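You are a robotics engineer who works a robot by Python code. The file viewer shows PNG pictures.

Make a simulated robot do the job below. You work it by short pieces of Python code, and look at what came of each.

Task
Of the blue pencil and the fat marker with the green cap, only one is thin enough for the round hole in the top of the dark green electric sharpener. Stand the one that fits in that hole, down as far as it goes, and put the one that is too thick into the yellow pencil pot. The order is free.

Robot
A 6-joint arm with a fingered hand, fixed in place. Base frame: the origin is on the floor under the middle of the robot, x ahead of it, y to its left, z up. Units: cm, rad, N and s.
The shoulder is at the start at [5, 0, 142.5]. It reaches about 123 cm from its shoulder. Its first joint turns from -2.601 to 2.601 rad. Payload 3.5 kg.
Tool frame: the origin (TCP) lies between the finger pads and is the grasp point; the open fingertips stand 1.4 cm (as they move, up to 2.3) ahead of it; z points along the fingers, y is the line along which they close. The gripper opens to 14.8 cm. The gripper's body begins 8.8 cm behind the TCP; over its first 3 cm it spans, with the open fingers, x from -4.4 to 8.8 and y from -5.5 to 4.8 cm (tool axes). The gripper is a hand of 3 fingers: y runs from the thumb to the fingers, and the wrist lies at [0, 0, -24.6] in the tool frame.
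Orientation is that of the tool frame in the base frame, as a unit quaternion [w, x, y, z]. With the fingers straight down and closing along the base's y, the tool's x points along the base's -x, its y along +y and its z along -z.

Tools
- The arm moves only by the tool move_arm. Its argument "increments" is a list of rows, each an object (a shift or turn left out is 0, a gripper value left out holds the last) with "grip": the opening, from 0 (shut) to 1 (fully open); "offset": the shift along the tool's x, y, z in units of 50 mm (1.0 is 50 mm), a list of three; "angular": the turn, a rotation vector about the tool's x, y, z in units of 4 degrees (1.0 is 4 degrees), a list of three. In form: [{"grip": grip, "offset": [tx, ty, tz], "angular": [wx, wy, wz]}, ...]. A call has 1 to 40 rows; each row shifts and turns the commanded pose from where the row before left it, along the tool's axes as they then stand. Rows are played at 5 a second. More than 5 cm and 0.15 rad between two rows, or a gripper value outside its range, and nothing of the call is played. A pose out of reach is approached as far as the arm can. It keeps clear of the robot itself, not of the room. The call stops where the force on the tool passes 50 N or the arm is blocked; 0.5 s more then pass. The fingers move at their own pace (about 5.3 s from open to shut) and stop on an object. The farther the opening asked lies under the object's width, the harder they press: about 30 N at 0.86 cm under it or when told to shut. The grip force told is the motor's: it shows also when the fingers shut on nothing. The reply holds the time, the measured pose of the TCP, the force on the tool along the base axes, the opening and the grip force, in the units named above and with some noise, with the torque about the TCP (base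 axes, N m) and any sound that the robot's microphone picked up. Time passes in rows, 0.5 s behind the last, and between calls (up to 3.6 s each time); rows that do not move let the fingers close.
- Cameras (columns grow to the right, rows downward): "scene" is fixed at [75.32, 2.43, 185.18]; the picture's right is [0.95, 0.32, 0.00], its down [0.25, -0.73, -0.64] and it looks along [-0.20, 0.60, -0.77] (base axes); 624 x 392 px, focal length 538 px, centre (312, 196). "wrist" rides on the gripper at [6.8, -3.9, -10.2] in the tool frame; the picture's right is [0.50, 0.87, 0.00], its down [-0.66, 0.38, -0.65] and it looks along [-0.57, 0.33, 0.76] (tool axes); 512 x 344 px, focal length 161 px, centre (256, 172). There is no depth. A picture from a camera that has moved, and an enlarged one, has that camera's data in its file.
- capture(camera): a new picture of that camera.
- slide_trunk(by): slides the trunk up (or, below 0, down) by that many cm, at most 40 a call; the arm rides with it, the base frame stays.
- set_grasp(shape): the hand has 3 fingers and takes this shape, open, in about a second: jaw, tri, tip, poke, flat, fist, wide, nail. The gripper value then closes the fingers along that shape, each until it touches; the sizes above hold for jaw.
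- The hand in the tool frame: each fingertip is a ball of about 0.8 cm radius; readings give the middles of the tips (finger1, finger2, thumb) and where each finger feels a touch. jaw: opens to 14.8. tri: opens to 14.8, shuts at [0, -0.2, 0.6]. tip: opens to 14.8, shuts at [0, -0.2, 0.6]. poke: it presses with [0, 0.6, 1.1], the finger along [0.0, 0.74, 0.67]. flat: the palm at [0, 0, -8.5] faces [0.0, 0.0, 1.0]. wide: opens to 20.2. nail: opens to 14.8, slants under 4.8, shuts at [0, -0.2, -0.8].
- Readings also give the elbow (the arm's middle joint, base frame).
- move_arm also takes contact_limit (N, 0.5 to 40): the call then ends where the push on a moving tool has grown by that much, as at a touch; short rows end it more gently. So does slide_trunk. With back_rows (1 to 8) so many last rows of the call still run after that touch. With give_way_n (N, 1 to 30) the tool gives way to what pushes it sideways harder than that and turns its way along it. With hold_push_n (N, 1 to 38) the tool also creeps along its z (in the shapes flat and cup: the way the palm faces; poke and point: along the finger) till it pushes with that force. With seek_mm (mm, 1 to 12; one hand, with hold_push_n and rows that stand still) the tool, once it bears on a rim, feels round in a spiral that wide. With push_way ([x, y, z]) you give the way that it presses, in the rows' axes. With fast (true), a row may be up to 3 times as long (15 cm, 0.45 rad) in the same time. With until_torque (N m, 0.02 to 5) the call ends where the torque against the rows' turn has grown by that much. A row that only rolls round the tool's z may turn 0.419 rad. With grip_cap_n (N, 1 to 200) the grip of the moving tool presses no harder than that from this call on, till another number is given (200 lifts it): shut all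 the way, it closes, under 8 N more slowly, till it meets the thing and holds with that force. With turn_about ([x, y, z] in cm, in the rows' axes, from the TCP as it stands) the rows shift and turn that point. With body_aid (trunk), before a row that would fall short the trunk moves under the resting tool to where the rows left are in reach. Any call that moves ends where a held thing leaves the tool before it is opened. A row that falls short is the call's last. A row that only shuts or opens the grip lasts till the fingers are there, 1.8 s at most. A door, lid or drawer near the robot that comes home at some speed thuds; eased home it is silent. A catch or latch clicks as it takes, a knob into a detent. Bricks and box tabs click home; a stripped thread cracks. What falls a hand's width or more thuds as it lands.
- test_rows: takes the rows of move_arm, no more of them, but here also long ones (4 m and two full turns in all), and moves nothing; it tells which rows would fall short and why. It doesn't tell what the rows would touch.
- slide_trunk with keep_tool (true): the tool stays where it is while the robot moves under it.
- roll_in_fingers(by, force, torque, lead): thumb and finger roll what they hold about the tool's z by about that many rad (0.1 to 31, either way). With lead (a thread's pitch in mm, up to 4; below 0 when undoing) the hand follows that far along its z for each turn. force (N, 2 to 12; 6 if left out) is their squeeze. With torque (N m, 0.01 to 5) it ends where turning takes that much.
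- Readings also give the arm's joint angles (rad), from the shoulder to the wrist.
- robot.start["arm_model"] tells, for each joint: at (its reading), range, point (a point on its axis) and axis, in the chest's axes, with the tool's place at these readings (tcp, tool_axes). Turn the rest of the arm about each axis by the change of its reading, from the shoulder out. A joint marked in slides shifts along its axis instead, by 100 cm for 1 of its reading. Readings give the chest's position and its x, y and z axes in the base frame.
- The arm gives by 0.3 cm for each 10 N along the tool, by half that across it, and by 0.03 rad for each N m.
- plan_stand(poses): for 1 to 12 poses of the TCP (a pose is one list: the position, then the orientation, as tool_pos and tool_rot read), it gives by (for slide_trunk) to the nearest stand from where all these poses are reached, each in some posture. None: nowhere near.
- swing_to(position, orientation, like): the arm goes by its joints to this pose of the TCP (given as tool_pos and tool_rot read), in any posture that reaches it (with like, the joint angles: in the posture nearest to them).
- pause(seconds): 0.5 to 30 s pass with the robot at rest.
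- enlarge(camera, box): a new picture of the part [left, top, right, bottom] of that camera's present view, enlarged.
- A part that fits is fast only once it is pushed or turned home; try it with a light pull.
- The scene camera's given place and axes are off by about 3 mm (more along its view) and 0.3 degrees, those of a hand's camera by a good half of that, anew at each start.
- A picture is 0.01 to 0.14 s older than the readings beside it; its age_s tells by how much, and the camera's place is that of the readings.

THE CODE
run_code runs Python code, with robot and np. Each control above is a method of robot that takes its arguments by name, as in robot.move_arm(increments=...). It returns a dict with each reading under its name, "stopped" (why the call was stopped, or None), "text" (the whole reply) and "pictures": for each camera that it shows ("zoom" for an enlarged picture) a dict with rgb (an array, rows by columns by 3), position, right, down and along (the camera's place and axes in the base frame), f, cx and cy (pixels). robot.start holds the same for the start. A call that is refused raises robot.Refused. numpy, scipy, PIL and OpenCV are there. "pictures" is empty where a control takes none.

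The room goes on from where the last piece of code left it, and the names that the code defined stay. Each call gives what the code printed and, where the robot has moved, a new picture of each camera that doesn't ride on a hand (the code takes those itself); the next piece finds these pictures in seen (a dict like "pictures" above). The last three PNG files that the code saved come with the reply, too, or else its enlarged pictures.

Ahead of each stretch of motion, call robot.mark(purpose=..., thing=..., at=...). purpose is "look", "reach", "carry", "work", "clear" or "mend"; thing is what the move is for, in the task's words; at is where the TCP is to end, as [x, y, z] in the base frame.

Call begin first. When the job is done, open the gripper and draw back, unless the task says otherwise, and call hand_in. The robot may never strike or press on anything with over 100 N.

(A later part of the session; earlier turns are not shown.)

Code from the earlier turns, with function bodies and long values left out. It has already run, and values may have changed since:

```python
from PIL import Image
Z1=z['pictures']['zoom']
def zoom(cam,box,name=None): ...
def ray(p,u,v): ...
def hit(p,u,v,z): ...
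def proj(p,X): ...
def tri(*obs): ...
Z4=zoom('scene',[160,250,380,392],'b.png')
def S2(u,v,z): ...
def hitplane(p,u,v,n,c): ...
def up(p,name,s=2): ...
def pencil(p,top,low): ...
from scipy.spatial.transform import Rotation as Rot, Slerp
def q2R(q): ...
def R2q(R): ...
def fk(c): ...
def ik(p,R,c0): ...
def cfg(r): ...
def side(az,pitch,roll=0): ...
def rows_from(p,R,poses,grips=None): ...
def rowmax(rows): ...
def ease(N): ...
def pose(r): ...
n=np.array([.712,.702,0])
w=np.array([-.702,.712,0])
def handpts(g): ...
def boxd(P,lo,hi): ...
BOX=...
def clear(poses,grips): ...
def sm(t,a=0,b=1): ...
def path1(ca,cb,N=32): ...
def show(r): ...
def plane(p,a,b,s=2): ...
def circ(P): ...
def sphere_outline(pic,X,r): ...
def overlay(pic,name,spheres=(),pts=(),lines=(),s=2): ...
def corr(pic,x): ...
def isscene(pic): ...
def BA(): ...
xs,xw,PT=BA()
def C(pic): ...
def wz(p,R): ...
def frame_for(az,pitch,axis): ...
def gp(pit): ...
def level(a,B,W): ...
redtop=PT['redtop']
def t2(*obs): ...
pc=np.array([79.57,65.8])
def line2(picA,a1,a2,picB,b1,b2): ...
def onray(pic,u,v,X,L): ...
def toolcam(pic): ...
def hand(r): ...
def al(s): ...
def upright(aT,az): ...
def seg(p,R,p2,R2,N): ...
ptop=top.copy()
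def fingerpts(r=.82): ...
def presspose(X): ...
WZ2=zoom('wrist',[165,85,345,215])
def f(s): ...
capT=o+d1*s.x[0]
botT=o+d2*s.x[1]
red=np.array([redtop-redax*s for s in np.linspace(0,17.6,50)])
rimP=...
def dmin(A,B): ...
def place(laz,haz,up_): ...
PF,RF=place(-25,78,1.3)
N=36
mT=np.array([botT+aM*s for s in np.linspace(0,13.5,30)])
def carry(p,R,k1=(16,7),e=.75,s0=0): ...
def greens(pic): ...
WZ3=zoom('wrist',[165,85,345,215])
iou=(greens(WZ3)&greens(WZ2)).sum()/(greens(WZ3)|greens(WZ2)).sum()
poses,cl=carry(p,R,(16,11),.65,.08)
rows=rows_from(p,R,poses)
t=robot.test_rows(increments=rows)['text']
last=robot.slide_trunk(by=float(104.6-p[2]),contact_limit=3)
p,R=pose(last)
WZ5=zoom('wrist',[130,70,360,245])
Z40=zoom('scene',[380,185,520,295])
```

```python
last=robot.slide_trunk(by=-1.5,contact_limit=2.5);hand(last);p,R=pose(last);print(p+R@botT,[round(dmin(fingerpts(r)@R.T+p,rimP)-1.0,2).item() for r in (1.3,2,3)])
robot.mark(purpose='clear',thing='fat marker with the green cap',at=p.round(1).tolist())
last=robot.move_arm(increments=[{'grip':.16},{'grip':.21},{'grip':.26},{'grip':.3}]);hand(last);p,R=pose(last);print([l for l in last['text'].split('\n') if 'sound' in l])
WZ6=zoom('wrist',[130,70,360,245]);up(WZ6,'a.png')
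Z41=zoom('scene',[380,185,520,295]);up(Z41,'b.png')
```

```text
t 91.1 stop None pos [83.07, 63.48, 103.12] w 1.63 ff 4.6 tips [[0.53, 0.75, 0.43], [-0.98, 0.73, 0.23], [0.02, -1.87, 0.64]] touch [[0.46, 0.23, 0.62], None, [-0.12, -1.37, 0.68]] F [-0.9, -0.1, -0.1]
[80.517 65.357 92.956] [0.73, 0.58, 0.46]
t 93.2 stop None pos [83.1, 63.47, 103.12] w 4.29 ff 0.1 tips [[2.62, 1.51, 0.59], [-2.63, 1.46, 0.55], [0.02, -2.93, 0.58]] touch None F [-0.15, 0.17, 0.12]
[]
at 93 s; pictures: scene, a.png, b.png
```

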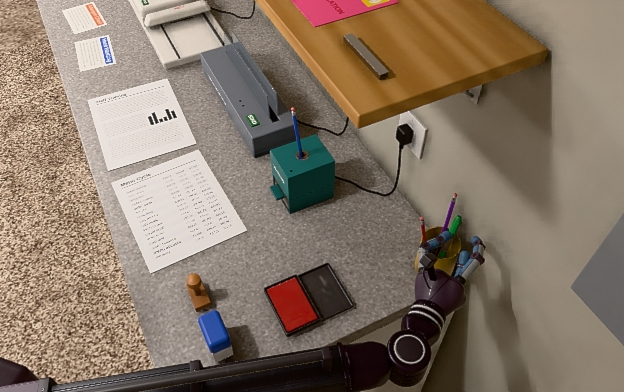

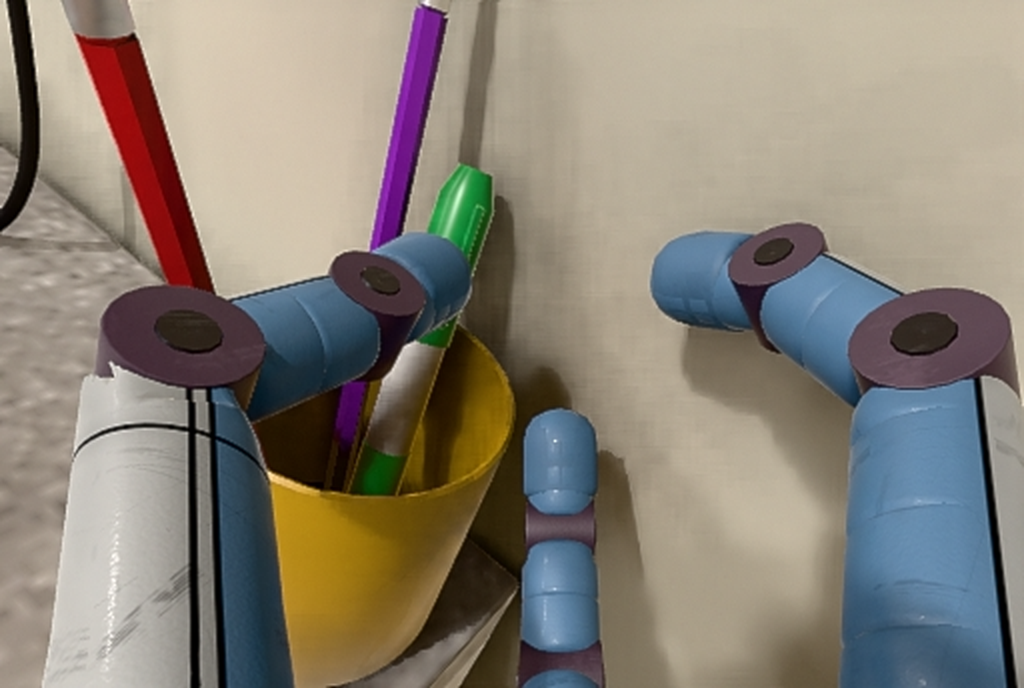

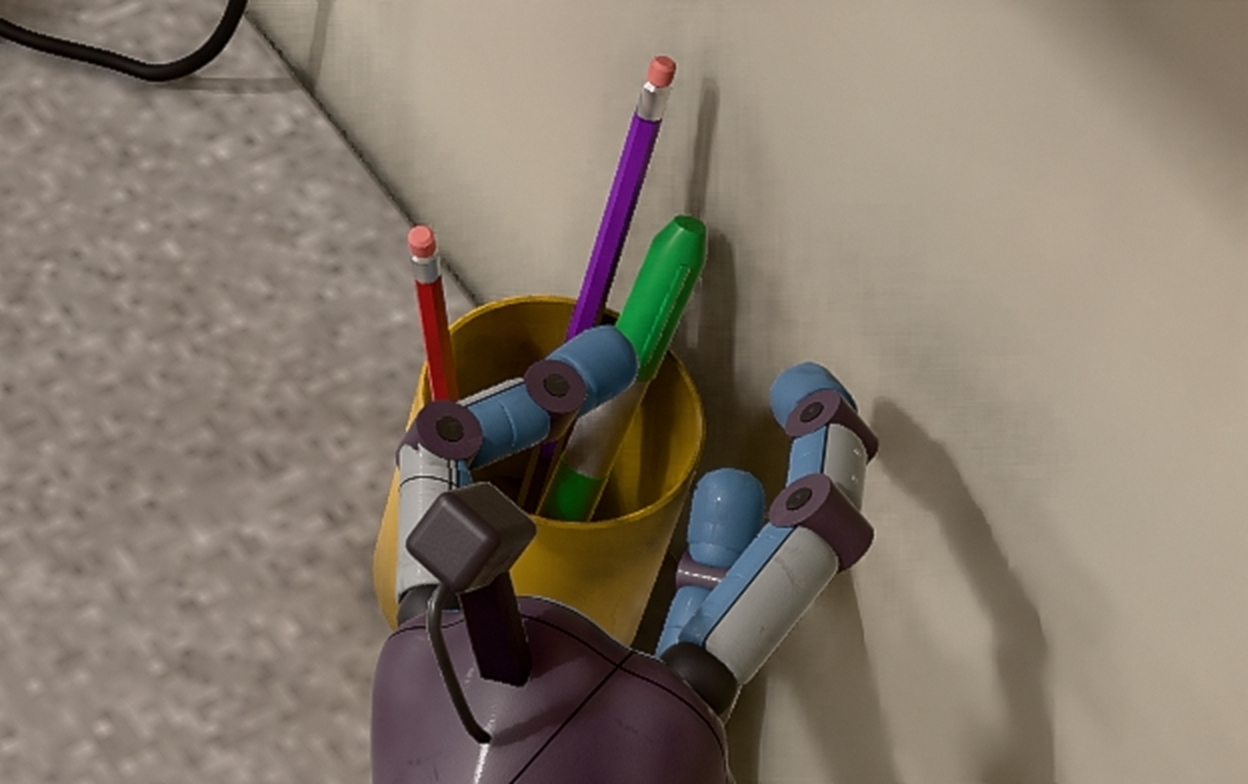

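```python
N2=18;d=-side(80,0)[:,2]*20;ts=np.arange(1,N2+1)/N2
poses=[(p+d*sm(t),R) for t in ts];gr=[.3+.6*sm(t,.3,1) for t in ts]
print([round(min(dmin(fingerpts(.8+7.4*g)@B.T+a_,red)-1.3,dmin(fingerpts(.8+7.4*g)@B.T+a_,rimP)-1),1).item() for (a_,B),g in zip(poses,gr)],clear(poses,gr))
rows=rows_from(p,R,poses,gr);t=robot.test_rows(increments=rows)['text']
if t.startswith('every'):
    robot.mark(purpose='clear',thing='fat marker with the green cap',at=(p+d).round(1).tolist())
    last=robot.move_arm(increments=rows);hand(last);p,R=pose(last)
    Z42=zoom('scene',[390,180,500,290]);Z43=zoom('scene',[250,95,360,220])
    Image.fromarray(np.hstack([Z1['rgb'],Z42['rgb']])).save('a.png');overlay(C(Z43),'b.png',pts=[ptop])
    WE2=robot.capture(camera='wrist')['pictures']['wrist'];up(WE2,'c.png')
```

```text
[0.5, 0.7, 1.0, 1.5, 2.3, 3.4, 4.5, 5.8, 7.2, 8.7, 10.3, 11.7, 13.1, 14.4, 15.5, 16.3, 16.8, 17.0] {'counter': np.float64(7.7), 'wall': np.float64(2.3), 'shelf': np.float64(27.8), 'stamps': np.float64(21.0), 'sharp': np.float64(26.6), 'binder': np.float64(43.0), 'pencil': np.float64(31.9)}
t 97.3 stop None pos [79.65, 43.71, 103.16] w 12.68 ff 0.1 tips [[6.47, 3.7, 0.65], [-6.49, 3.71, 0.55], [0.05, -7.41, 0.58]] touch None F [-0.9, 0.5, -0.3]
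at 97 s; pictures: scene, a.png, b.png, c.png
```

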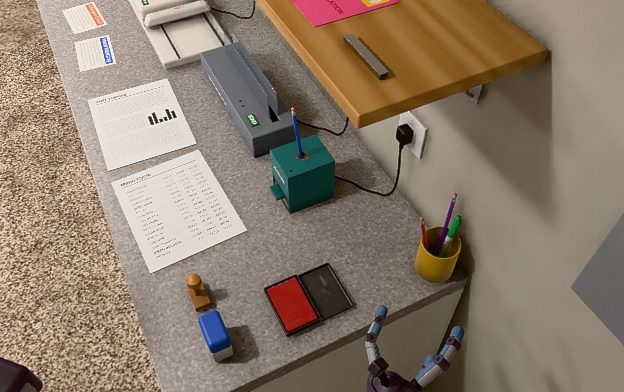

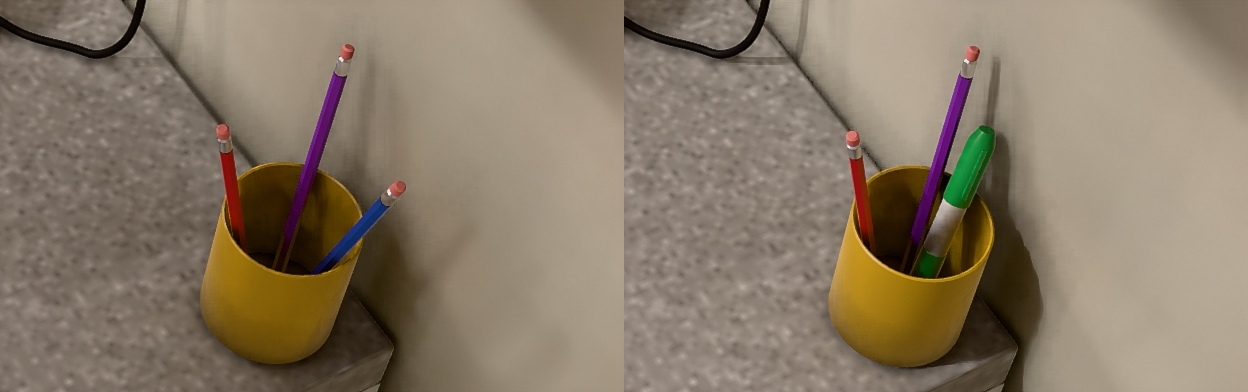

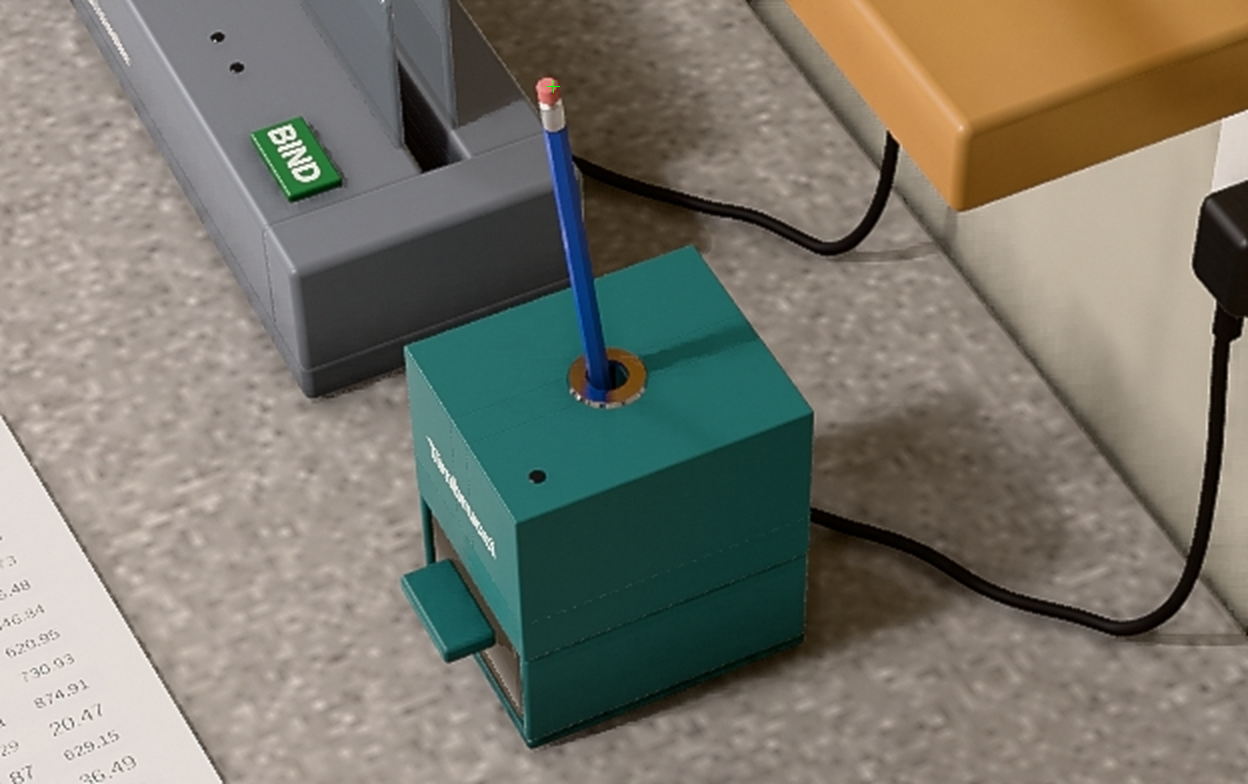

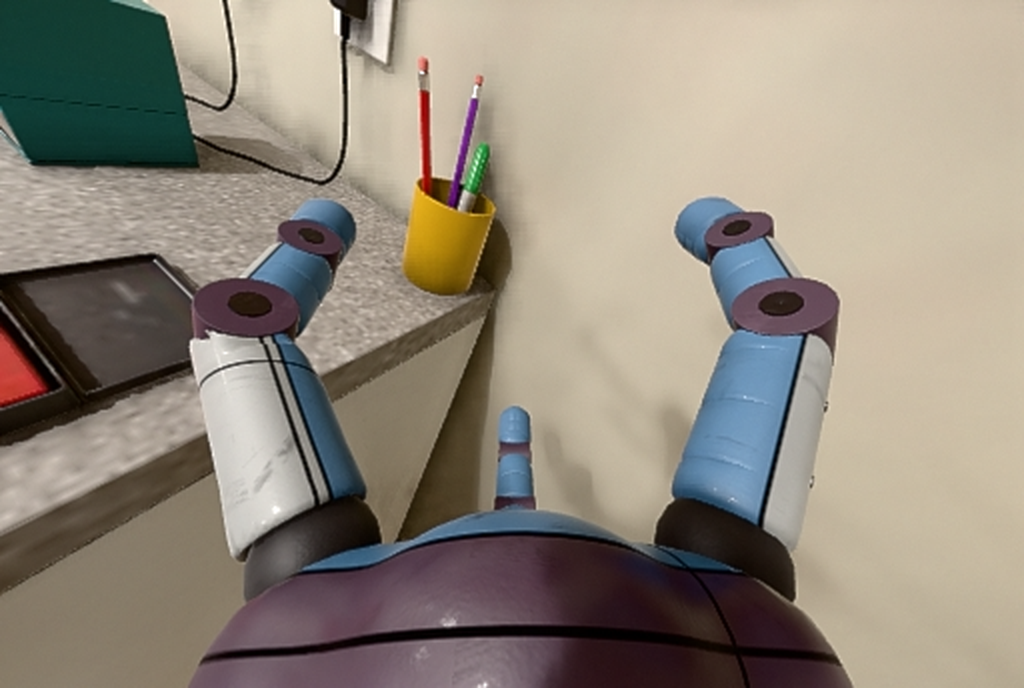

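```python
print('cap top',t2((Z41,688,222),(WZ6,477,170)),t2((Z42,2*363,2*130),(WE2,485,145)))
print('pot shift',hit(C(Z42),933-624,283,100)-hit(C(Z1),303,277,100))
```

```text
cap top (array([ 81.727,  69.849, 103.877]), [0.052, 0.052]) (array([ 81.745,  69.801, 103.873]), [0.108, 0.108])
pot shift [ 0.361 -0.271  0.   ]
at 97 s; pictures: none, as the robot has not moved
```

Request:
hand_in()

```text
Handed in.
```

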